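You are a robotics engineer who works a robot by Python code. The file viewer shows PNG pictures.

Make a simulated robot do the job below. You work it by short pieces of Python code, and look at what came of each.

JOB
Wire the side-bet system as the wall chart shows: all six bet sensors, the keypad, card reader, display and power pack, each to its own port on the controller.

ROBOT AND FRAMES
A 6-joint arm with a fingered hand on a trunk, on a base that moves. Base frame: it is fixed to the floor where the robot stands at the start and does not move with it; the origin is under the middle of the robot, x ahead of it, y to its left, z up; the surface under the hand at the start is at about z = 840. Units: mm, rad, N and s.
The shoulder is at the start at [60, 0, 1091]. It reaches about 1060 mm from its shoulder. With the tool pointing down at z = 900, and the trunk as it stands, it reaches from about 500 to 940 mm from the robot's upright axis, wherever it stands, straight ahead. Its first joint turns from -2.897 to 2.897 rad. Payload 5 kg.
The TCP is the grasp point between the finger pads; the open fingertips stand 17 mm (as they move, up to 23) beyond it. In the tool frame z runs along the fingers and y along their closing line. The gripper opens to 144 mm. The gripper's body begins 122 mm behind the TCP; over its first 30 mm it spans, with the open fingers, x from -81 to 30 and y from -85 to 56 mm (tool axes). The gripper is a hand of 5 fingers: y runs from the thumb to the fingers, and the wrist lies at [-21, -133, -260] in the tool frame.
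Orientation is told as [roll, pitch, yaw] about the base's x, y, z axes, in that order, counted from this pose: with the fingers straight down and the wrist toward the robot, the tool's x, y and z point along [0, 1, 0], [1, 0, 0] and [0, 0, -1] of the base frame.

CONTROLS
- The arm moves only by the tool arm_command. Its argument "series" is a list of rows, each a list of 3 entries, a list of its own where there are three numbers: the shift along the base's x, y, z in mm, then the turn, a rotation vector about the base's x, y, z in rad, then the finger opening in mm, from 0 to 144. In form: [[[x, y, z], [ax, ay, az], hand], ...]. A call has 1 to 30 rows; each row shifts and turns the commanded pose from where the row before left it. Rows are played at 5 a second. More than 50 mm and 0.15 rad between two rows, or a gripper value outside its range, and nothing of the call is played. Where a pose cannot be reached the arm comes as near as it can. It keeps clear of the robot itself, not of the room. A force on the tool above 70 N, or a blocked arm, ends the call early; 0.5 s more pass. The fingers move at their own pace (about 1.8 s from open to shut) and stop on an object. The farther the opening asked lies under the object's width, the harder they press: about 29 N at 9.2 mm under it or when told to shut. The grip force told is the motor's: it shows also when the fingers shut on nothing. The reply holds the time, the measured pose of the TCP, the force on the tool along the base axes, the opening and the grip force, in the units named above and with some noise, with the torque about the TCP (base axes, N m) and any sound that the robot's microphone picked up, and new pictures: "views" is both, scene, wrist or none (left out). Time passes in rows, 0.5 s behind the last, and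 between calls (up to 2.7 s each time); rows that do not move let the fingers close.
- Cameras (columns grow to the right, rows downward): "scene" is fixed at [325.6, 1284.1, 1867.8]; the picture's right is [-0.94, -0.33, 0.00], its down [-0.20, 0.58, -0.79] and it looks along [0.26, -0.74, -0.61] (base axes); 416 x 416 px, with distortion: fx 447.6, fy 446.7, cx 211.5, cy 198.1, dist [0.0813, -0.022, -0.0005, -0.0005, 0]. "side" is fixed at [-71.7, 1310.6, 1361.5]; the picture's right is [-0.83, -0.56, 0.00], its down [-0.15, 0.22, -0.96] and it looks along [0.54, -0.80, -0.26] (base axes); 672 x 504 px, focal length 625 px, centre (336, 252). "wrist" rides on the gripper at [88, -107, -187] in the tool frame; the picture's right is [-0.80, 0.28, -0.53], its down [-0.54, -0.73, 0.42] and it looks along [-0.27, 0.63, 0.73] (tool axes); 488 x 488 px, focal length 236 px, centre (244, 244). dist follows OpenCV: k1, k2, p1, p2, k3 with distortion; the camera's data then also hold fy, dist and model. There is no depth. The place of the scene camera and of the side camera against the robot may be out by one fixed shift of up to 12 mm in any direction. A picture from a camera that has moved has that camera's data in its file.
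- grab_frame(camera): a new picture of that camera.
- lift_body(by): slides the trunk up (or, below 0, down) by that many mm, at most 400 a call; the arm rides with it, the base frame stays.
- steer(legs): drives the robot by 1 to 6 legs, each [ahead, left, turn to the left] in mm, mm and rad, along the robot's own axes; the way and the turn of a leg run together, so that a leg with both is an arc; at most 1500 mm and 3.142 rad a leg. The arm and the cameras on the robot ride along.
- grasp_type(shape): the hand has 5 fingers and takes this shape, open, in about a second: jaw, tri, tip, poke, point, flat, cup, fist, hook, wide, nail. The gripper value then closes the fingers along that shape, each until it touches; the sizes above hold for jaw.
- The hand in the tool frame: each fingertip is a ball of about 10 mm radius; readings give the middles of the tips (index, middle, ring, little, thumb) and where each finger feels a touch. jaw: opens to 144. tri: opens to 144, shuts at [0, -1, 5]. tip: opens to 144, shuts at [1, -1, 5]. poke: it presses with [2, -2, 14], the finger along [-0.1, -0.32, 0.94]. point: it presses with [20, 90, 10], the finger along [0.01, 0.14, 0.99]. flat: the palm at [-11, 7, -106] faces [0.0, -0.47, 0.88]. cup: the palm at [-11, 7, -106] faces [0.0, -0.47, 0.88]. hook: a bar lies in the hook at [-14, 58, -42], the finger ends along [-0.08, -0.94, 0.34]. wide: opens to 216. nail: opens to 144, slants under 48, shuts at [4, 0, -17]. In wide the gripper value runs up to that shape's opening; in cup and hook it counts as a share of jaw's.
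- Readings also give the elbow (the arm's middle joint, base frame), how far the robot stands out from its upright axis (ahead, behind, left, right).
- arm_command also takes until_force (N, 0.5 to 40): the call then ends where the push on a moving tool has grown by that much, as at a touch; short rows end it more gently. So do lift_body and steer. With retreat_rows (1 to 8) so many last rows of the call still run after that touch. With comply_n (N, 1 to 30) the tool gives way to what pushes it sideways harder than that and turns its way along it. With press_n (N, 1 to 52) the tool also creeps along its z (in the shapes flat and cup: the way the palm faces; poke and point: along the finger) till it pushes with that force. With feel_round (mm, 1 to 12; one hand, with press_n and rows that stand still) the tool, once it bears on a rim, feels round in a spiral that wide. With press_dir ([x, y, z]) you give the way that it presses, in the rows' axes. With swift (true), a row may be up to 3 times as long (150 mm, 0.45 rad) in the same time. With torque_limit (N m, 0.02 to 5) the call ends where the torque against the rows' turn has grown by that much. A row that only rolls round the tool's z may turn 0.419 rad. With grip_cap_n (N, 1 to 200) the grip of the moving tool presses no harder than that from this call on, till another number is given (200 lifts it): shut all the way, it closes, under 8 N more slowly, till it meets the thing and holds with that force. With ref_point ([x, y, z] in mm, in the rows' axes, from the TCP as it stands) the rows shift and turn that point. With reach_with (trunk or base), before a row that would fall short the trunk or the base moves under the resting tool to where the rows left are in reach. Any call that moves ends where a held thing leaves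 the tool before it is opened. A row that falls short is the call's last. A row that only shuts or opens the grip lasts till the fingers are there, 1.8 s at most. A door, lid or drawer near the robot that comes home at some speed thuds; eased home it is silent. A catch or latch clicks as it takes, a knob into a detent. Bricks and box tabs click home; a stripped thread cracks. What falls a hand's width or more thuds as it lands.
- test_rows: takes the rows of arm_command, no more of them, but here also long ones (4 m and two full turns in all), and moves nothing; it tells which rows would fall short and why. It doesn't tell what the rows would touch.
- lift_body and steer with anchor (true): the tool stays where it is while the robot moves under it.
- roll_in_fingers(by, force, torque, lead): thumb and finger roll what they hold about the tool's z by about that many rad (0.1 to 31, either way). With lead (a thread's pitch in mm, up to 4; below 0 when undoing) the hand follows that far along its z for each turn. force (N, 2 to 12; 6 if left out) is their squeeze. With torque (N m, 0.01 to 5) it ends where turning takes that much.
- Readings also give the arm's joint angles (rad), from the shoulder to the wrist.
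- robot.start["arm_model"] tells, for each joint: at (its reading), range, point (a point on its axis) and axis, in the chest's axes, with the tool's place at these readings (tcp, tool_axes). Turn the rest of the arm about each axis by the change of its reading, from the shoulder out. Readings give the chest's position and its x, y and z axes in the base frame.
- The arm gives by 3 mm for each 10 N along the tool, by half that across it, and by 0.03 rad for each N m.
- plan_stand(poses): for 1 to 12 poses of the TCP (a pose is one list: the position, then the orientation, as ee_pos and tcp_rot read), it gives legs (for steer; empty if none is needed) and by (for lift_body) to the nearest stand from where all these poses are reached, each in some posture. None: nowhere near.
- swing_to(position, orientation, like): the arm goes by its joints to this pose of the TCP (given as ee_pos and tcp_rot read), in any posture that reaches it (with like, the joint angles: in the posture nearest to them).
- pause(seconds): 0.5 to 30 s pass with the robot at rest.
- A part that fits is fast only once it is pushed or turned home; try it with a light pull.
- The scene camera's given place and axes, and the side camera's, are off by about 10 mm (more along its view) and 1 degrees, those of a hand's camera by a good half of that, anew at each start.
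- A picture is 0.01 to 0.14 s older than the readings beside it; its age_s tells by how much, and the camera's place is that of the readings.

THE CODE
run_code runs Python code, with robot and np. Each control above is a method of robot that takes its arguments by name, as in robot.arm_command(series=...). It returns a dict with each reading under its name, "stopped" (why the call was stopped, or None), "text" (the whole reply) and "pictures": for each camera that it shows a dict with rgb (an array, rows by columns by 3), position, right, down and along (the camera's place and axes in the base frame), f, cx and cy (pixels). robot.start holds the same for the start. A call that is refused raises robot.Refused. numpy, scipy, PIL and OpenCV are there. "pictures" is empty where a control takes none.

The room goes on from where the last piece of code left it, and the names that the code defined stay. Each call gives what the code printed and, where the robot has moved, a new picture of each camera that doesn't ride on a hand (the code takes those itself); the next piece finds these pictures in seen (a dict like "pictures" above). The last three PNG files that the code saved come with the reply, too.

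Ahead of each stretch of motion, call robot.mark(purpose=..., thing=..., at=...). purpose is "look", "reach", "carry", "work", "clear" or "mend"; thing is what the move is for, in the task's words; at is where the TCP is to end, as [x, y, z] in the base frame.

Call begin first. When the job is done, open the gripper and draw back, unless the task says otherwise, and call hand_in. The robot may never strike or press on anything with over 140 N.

Request:
begin()

```text
The code runs in /workdir/runs/start0.
time: 0.0
ee_pos: [378.7, -279.8, 1156.0]
tcp_rot: [0.0, 0.0, 0.0]
wrist_force: [0.3, -0.4, 0.8]
torque: [0.0, 0.0, -0.02]
gripper_width: 143.6
grip_force: 0.2
shape: jaw
fingertips: [[9.5, 80.9, 5.0], [-16.0, 82.0, 5.8], [-39.3, 82.8, 0.5], [-61.7, 79.7, -26.1], [-0.5, -83.4, 2.7]]
joint angles: [1.018, -0.274, 0.0, 2.004, 0.237, 1.316, -1.578]
elbow: [30.9, 49.5, 1443.6]
trunk travel left (down, up): [-500.0, 90.0]
robot x, y, heading: [-6.4, -0.5, -0.001]
stands out: [487.0, 319.0, 319.0, 368.0]
chest position: [0.5, 0.2, 1091.3]
chest axes: [[1.0, 0.0, -0.0001], [0.0, 1.0, 0.0002], [0.0001, -0.0002, 1.0]]
at 0 s; pictures: scene, side
```

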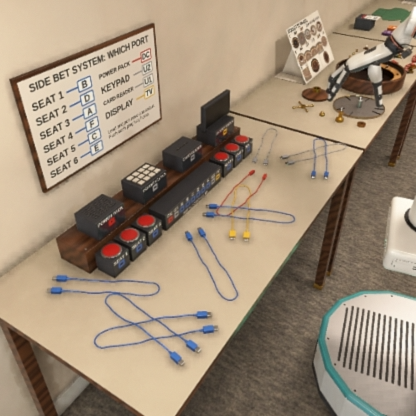

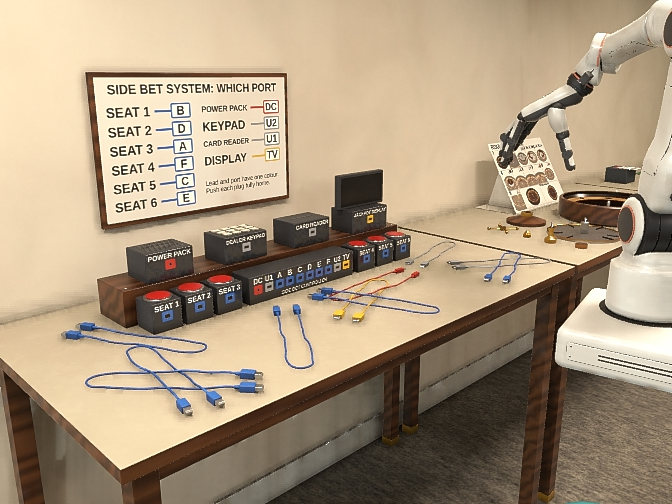

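```python
import numpy as np, cv2, json
from PIL import Image
print(robot.start.keys())
print(robot.start['text'])
print(robot.start['arm_model'])
for k,v in robot.start['pictures'].items():
    print(k,{a:(b if a!='rgb' else b.shape) for a,b in v.items()})
def save(img,name,scale=1,box=None):
    if box is not None:
        x0,y0,x1,y1=box; img=img[y0:y1,x0:x1]
    if scale!=1: img=cv2.resize(img,None,fx=scale,fy=scale,interpolation=cv2.INTER_CUBIC)
    Image.fromarray(img).save(name)
P=robot.start['pictures']
save(P['side']['rgb'],'side.png',2)
save(P['scene']['rgb'],'scene.png',3)
w=robot.grab_frame(camera='wrist')
print(w.keys()); 
print(w['text'])
W=w['pictures']['wrist']
print({a:(b if a!='rgb' else b.shape) for a,b in W.items()})
save(W['rgb'],'wrist.png',2)
```

```text
dict_keys(['stopped', 'text', 'time', 'ee_pos', 'tcp_rot', 'wrist_force', 'torque', 'gripper_width', 'grip_force', 'shape', 'fingertips', 'joint angles', 'elbow', 'trunk travel left (down, up)', 'robot x, y, heading', 'stands out', 'chest position', 'chest axes', 'pictures', 'arm_model'])
time: 0.0
ee_pos: [378.7, -279.8, 1156.0]
tcp_rot: [0.0, 0.0, 0.0]
wrist_force: [0.3, -0.4, 0.8]
torque: [0.0, 0.0, -0.02]
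gripper_width: 143.6
grip_force: 0.2
shape: jaw
fingertips: [[9.5, 80.9, 5.0], [-16.0, 82.0, 5.8], [-39.3, 82.8, 0.5], [-61.7, 79.7, -26.1], [-0.5, -83.4, 2.7]]
joint angles: [1.018, -0.274, 0.0, 2.004, 0.237, 1.316, -1.578]
elbow: [30.9, 49.5, 1443.6]
trunk travel left (down, up): [-500.0, 90.0]
robot x, y, heading: [-6.4, -0.5, -0.001]
stands out: [487.0, 319.0, 319.0, 368.0]
chest position: [0.5, 0.2, 1091.3]
chest axes: [[1.0, 0.0, -0.0001], [0.0, 1.0, 0.0002], [0.0001, -0.0002, 1.0]]
{'at': [1.0177, -0.27349, 0.0, 2.00329, 0.23719, 1.31668, -1.57708], 'range': [[-2.86234, 2.86234], [-1.46608, 2.05949], [0.0, 0.0], [0.03491, 2.56563], [-2.86234, 2.86234], [-2.86234, 2.86234], [-3.00197, 3.00197]], 'point': [[59.9, 0.1, -171.4], [59.9, 0.2, 0.2], [44.8, 24.6, 102.4], [29.5, 49.5, 351.4], [100.8, -66.1, 369.3], [245.5, -300.5, 325.1], [287.6, -300.5, 269.2]], 'axis': [[0.0001, -0.0002, -1.0], [0.8509, 0.5253, 0.0], [0.0, 0.0, 0.0], [0.8509, 0.5253, 0.0], [0.5186, -0.8402, -0.1582], [0.9925, -0.0055, 0.1217], [0.6019, -0.0003, -0.7986]], 'slides': [False, False, False, False, False, False, False], 'tcp': [378.8, -279.3, 64.9], 'tool_axes': [[0.0001, 1.0, -0.0002], [1.0, -0.0001, 0.0001], [0.0001, -0.0002, -1.0]]}
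scene {'position': array([ 325.6, 1284.1, 1867.8]), 'right': array([-0.9433, -0.3319,  0.    ]), 'down': array([-0.2039,  0.5796, -0.789 ]), 'along': array([ 0.2618, -0.7443, -0.6144]), 'f': 447.6, 'cx': 211.5, 'cy': 198.1, 'fy': 446.7, 'dist': array([ 0.0813, -0.022 , -0.0005, -0.0005,  0.    ]), 'model': 'radial', 'age_s': 0.031, 'rgb': (416, 416, 3)}
wrist {'position': array([ 270.9, -192.3, 1343.3]), 'right': array([ 0.2839, -0.7965,  0.534 ]), 'down': array([-0.7255, -0.5425, -0.4234]), 'along': array([ 0.627 , -0.2671, -0.7318]), 'f': 235.8, 'cx': 244.0, 'cy': 244.0, 'age_s': 0.038, 'rgb': (488, 488, 3)}
side {'position': array([ -71.7, 1310.6, 1361.5]), 'right': array([-0.8287, -0.5597,  0.    ]), 'down': array([-0.1477,  0.2187, -0.9645]), 'along': array([ 0.5399, -0.7993, -0.2639]), 'f': 625.2, 'cx': 336.0, 'cy': 252.0, 'age_s': 0.023, 'rgb': (504, 672, 3)}
dict_keys(['stopped', 'text', 'taken', 'pictures'])
taken
{'position': array([ 270.9, -192.3, 1343.3]), 'right': array([ 0.2839, -0.7965,  0.534 ]), 'down': array([-0.7255, -0.5425, -0.4234]), 'along': array([ 0.627 , -0.2671, -0.7318]), 'f': 235.8, 'cx': 244.0, 'cy': 244.0, 'age_s': 0.038, 'rgb': (488, 488, 3)}
at 0 s; pictures: side.png, scene.png, wrist.png
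```

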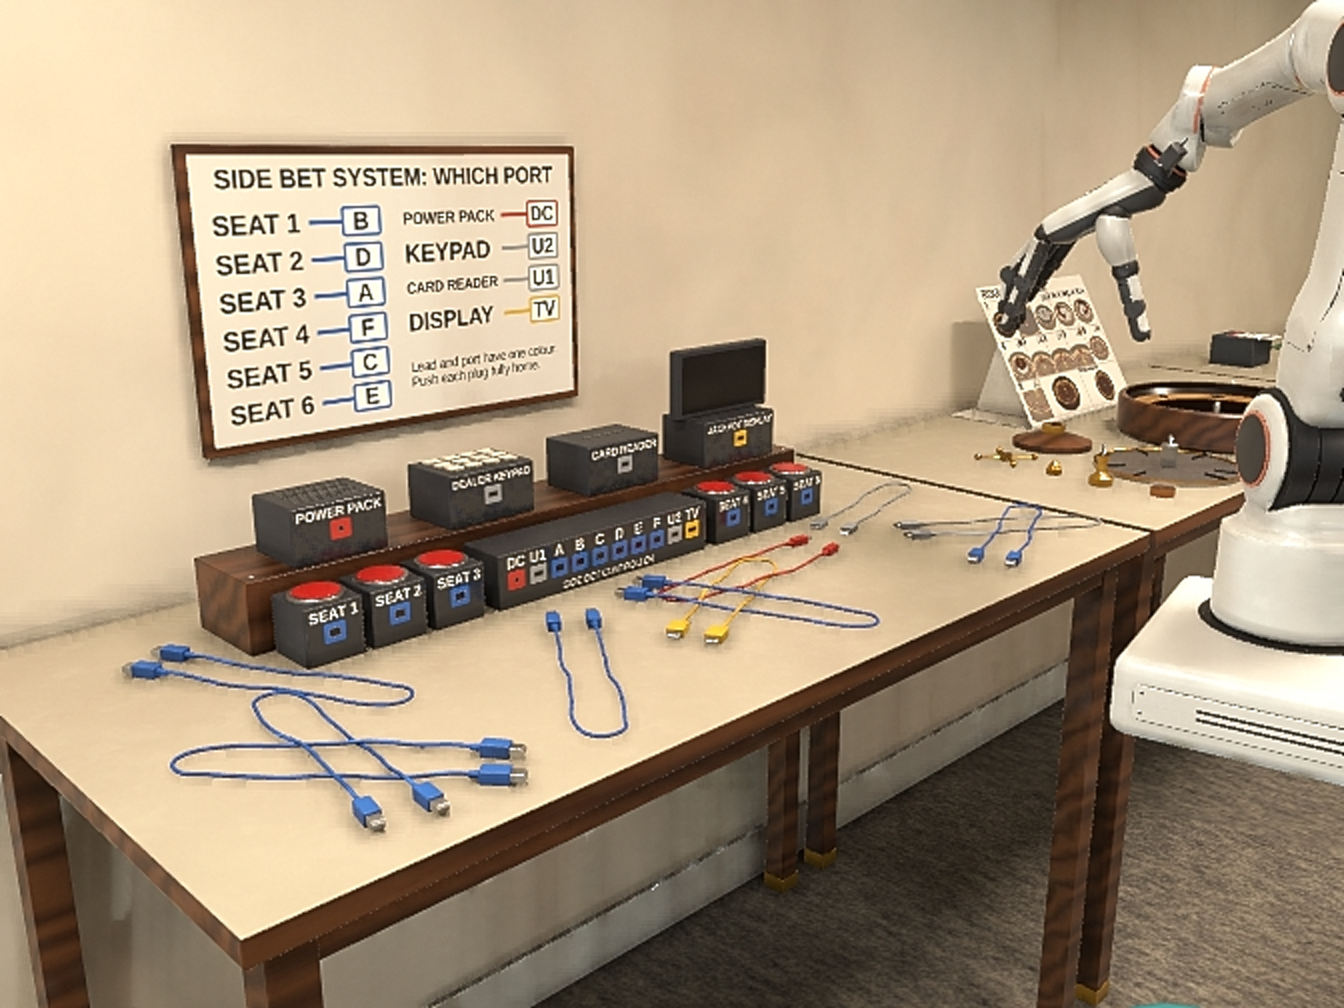

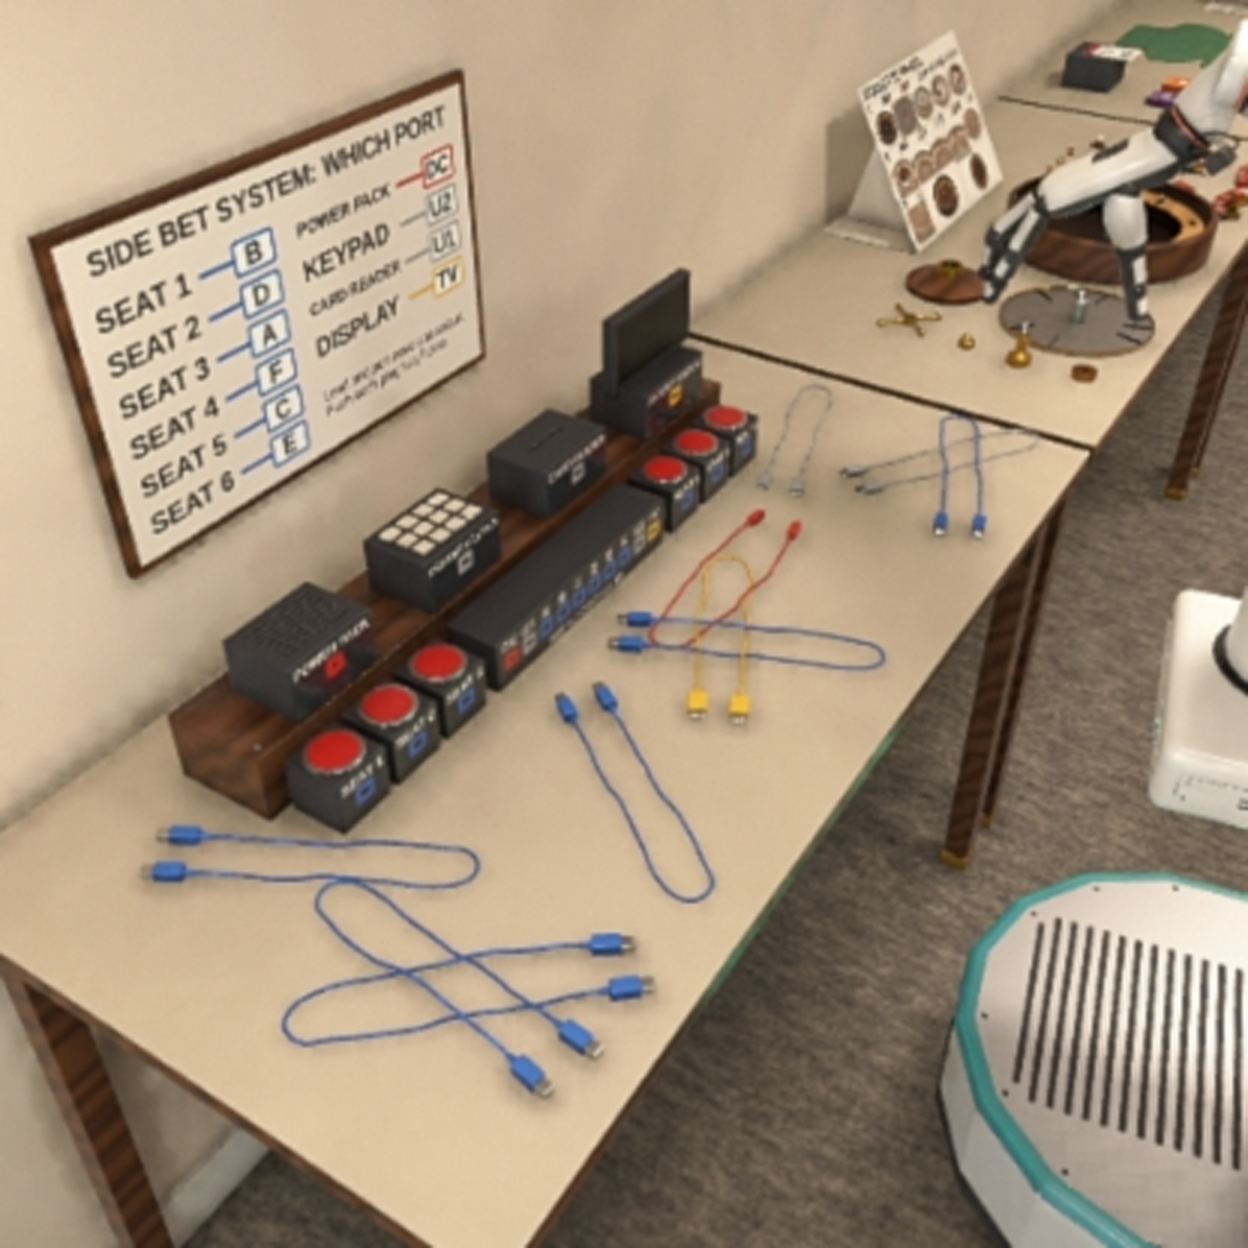

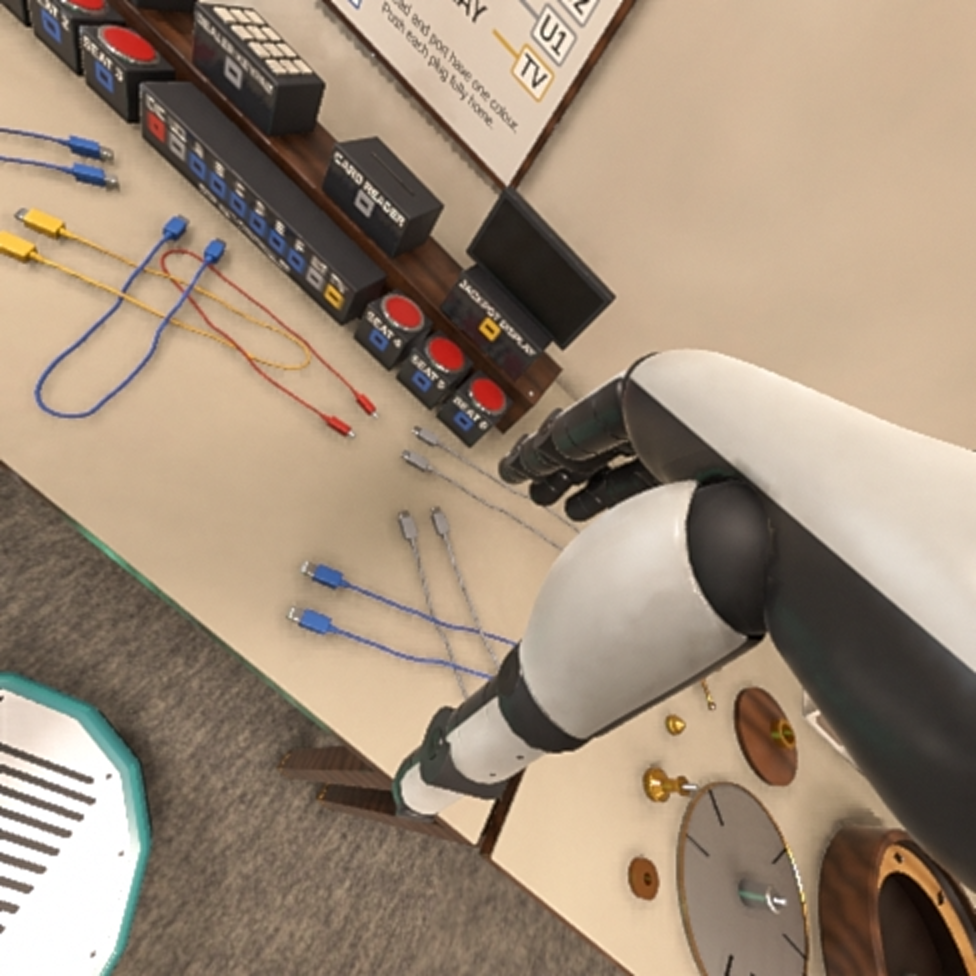

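```python
def avg(cam,n=8):
    ims=[];p=None
    for i in range(n):
        p=robot.grab_frame(camera=cam)['pictures'][cam]; ims.append(p['rgb'].astype(np.float32))
    p=dict(p); p['rgb']=np.clip(np.mean(ims,0),0,255).astype(np.uint8); p['std']=np.std(ims,0).mean()
    return p
S0=avg('side');C0=avg('scene');W0=avg('wrist')
print(S0['std'],C0['std'],W0['std'])
def grid(img,name,scale,box,step=10):
    x0,y0,x1,y1=box
    im=cv2.resize(img[y0:y1,x0:x1],None,fx=scale,fy=scale,interpolation=cv2.INTER_LANCZOS4).copy()
    for x in range((x0//step+1)*step,x1,step):
        X=int((x-x0+0.5)*scale); cv2.line(im,(X,0),(X,6),(255,255,0),1); 
        if x%(2*step)==0: cv2.putText(im,str(x),(X-12,18),0,0.4,(0,255,255),1)
    for y in range((y0//step+1)*step,y1,step):
        Y=int((y-y0+0.5)*scale); cv2.line(im,(0,Y),(6,Y),(255,255,0),1); 
        if y%(2*step)==0: cv2.putText(im,str(y),(8,Y+4),0,0.4,(0,255,255),1)
    Image.fromarray(im).save(name)
grid(S0['rgb'],'a.png',5,(120,200,420,350))
grid(S0['rgb'],'b.png',5,(40,300,330,440))
grid(W0['rgb'],'c.png',5,(0,0,290,250))
```

```text
0.7183063 0.6903098 4.899448
at 0 s; pictures: a.png, b.png, c.png
```

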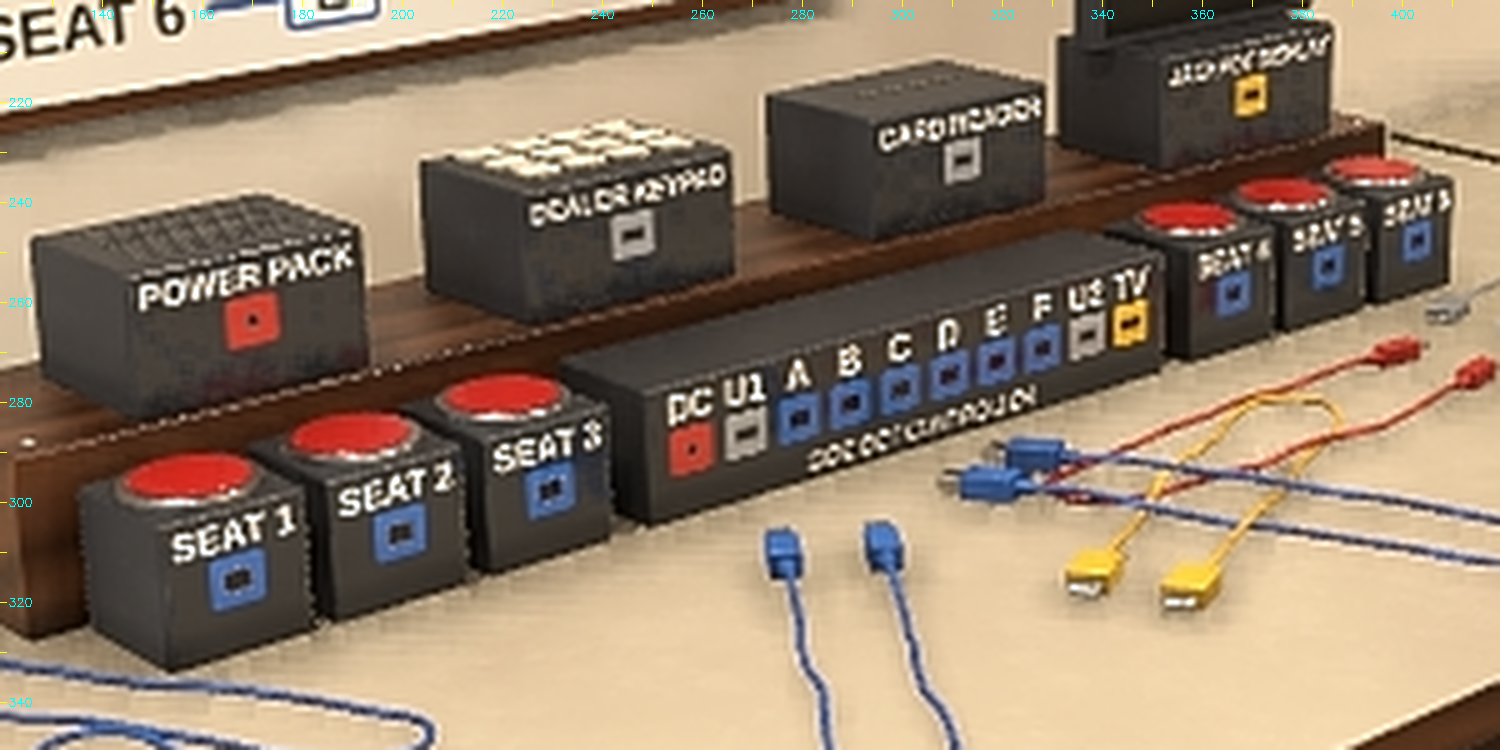

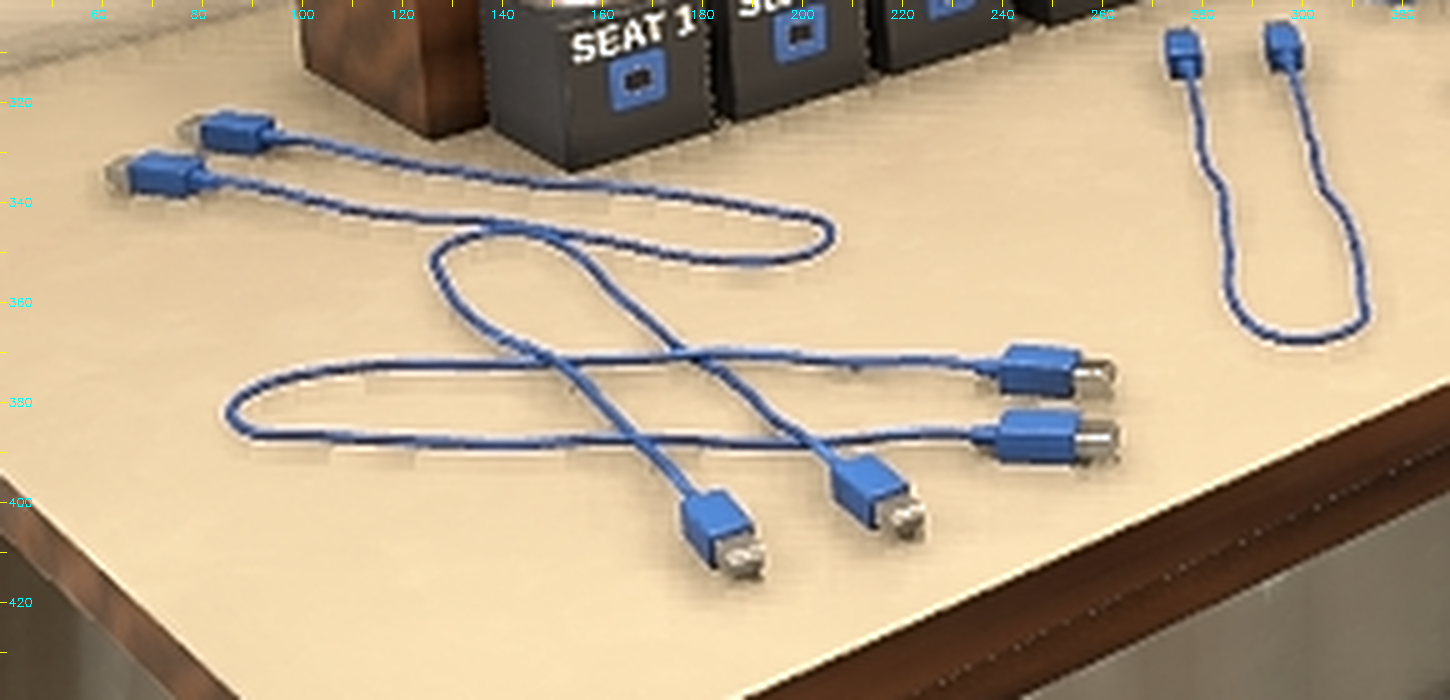

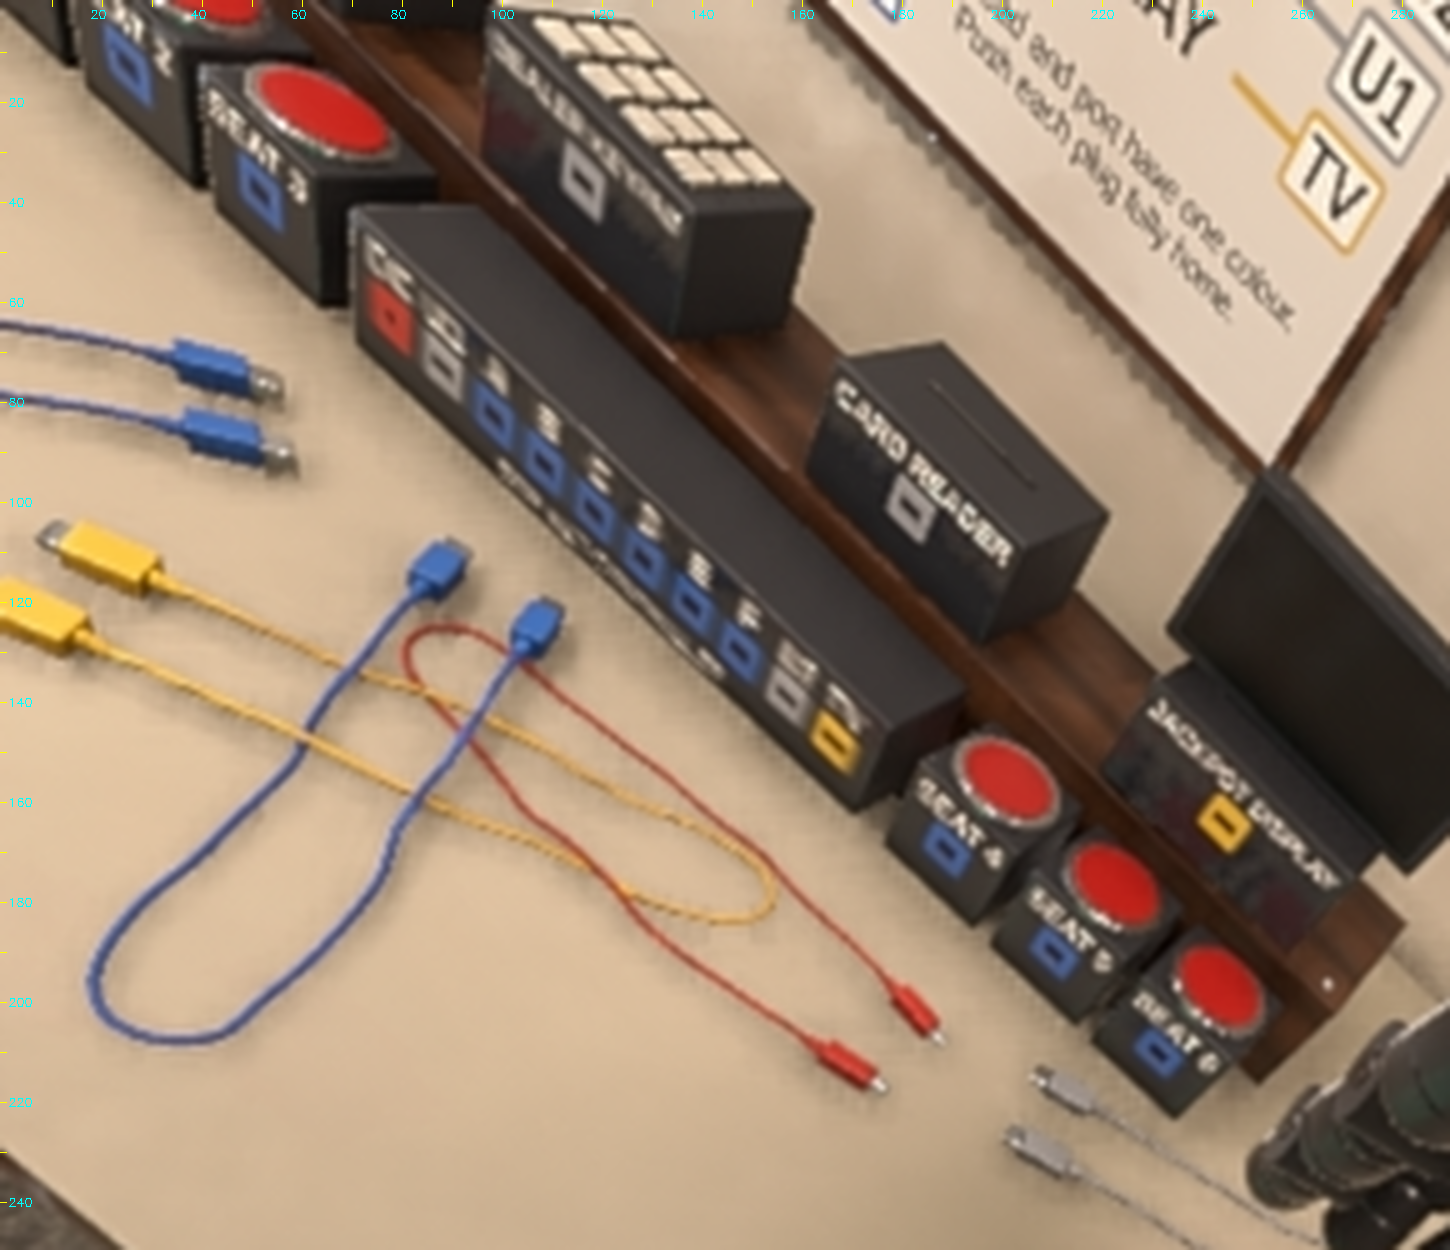

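```python
from scipy.spatial.transform import Rotation as Rot
from scipy.optimize import least_squares
def camR(c): return np.array([c['right'],c['down'],c['along']],float)
def proj(c,X):
    X=np.asarray(X,float); q=(X-c['position'])@camR(c).T
    x=q[...,0]/q[...,2]; y=q[...,1]/q[...,2]
    if 'dist' in c:
        k1,k2,p1,p2,k3=c['dist']; r2=x*x+y*y; s=1+k1*r2+k2*r2*r2+k3*r2**3
        x,y=x*s+2*p1*x*y+p2*(r2+2*x*x), y*s+p1*(r2+2*y*y)+2*p2*x*y
    return np.stack([c['f']*x+c['cx'],c.get('fy',c['f'])*y+c['cy']],-1)
def ray(c,uv):
    x=(uv[0]-c['cx'])/c['f']; y=(uv[1]-c['cy'])/c.get('fy',c['f'])
    if 'dist' in c:
        K=np.array([[c['f'],0,c['cx']],[0,c['fy'],c['cy']],[0,0,1]])
        x,y=cv2.undistortPoints(np.array([[uv]],float),K,np.array(c['dist']))[0,0]
    d=camR(c).T@np.array([x,y,1]); return d/np.linalg.norm(d)
def hit(c,uv,v,ax=2):
    d=ray(c,uv); t=(v-c['position'][ax])/d[ax]; return c['position']+t*d
def tri(obs):
    A=np.zeros((3,3));b=np.zeros(3)
    for c,uv in obs:
        d=ray(c,uv);M=np.eye(3)-np.outer(d,d);A+=M;b+=M@c['position']
    X=np.linalg.solve(A,b)
    return X,[np.round(proj(c,X)-uv,1) for c,uv in obs]
def ortho(c,z,xr,yr,s=1.0,lines=50):
    xs=np.arange(xr[1],xr[0],-1/s); ys=np.arange(yr[1],yr[0],-1/s)
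    Y,X=np.meshgrid(ys,xs); Pn=np.stack([X,Y,np.full_like(X,z)],-1)
    uv=proj(c,Pn).astype(np.float32)
    im=cv2.remap(c['rgb'],uv[...,0],uv[...,1],cv2.INTER_CUBIC).copy()
    if lines:
      ov=im.copy()
      for x in range(int(np.ceil(xr[0]/lines))*lines,int(xr[1])+1,lines):
        r=int(round((xr[1]-x)*s)); cv2.line(ov,(0,r),(im.shape[1],r),(0,0,0),1); cv2.putText(im,str(x),(2,r-2),0,0.4,(0,120,0),1);cv2.putText(ov,str(x),(2,r-2),0,0.4,(0,120,0),1)
      for y in range(int(np.ceil(yr[0]/lines))*lines,int(yr[1])+1,lines):
        q=int(round((yr[1]-y)*s)); cv2.line(ov,(q,0),(q,im.shape[0]),(0,0,0),1); cv2.putText(im,str(y),(q+2,im.shape[0]-4),0,0.4,(0,120,0),1);cv2.putText(ov,str(y),(q+2,im.shape[0]-4),0,0.4,(0,120,0),1)
      im=cv2.addWeighted(im,0.8,ov,0.2,0)
    return im
Image.fromarray(ortho(S0,845,(350,1100),(-700,850))).save('a.png')
Image.fromarray(ortho(C0,845,(350,1100),(-700,850))).save('b.png')
Image.fromarray(ortho(W0,845,(350,1100),(-700,850))).save('c.png')
```

```text
at 0 s; pictures: a.png, b.png, c.png
```

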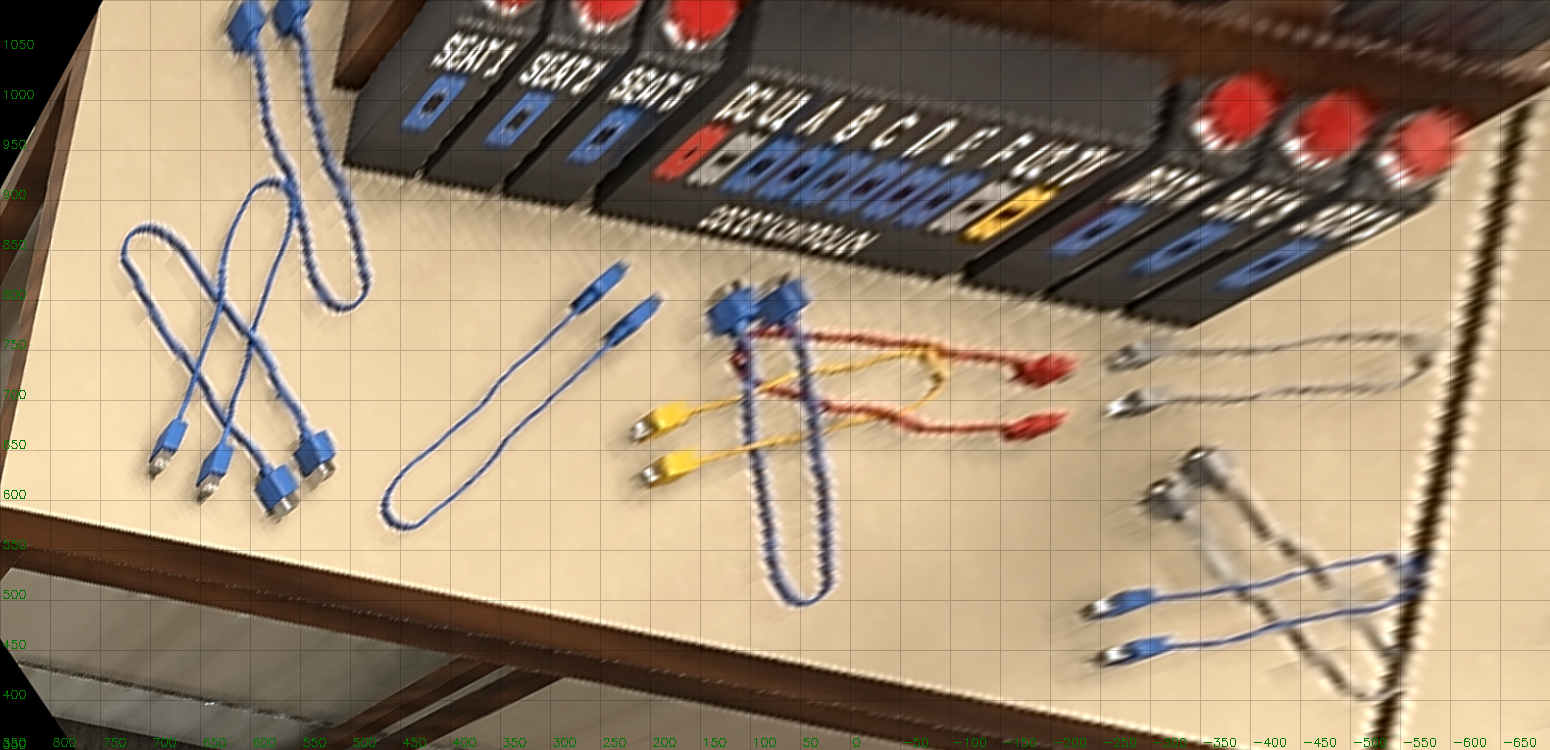

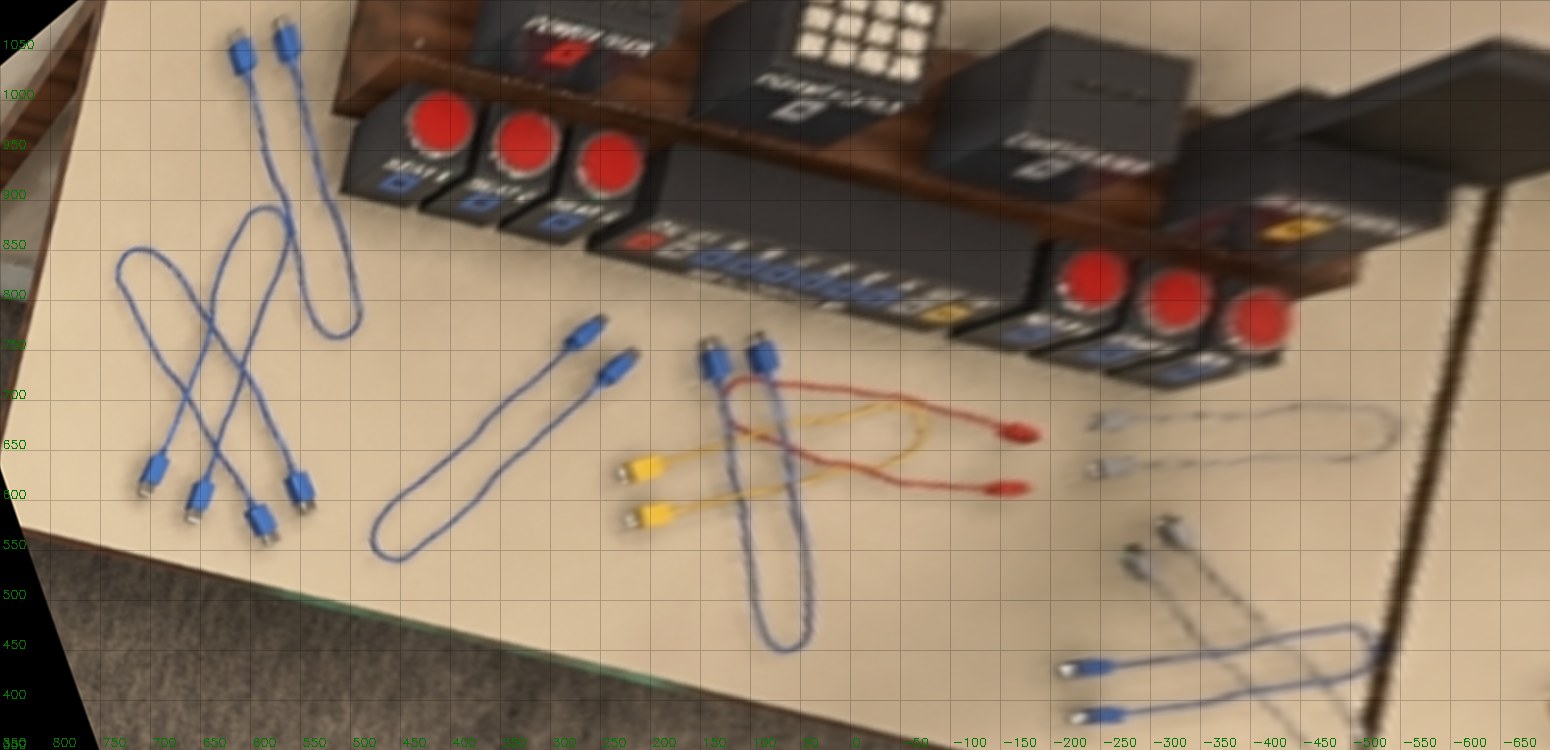

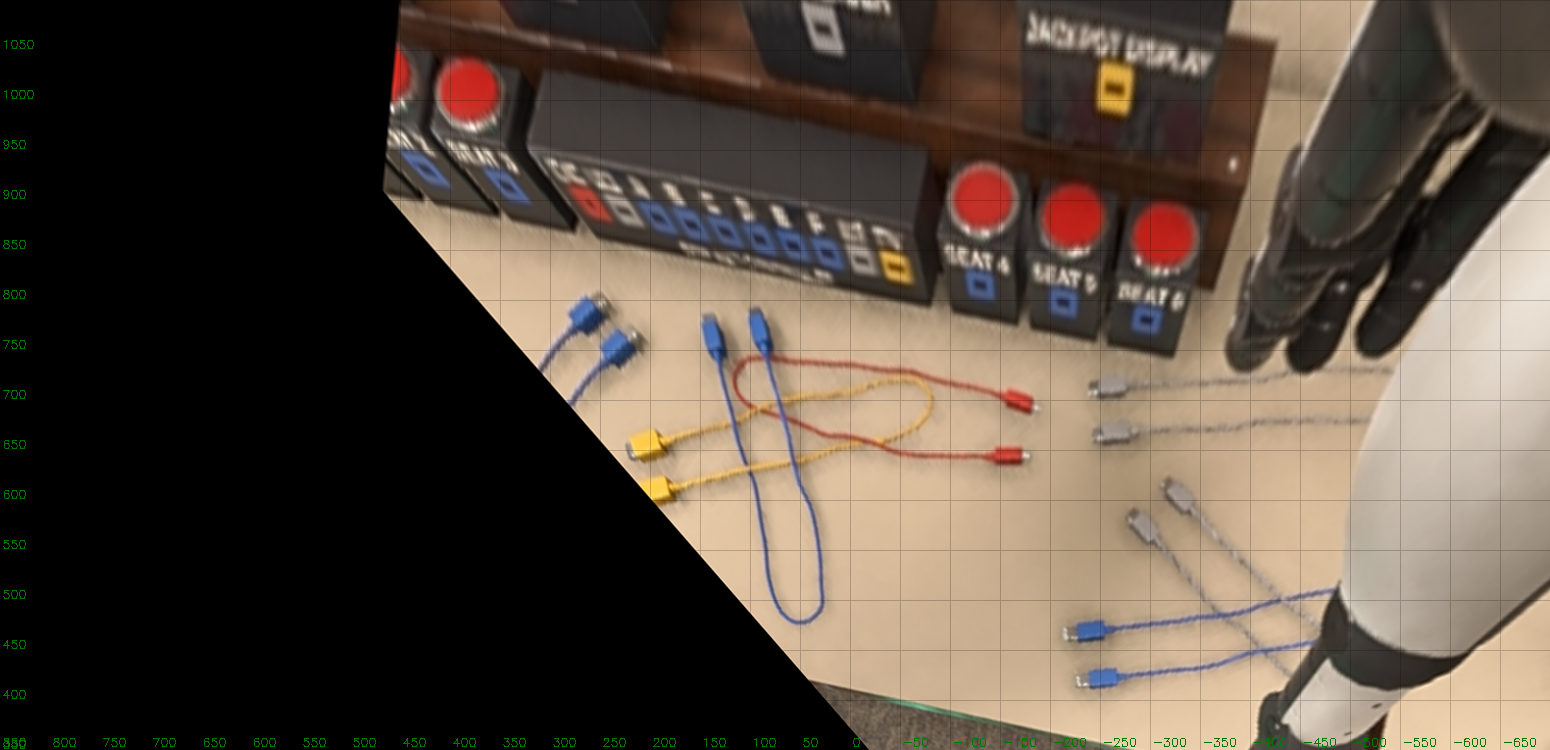

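```python
grid(C0['rgb'],'a.png',8,(90,115,260,280))
grid(S0['rgb'],'b.png',8,(380,220,560,310))
grid(W0['rgb'],'c.png',8,(130,150,290,330))
```

```text
at 0 s; pictures: a.png, b.png, c.png
```

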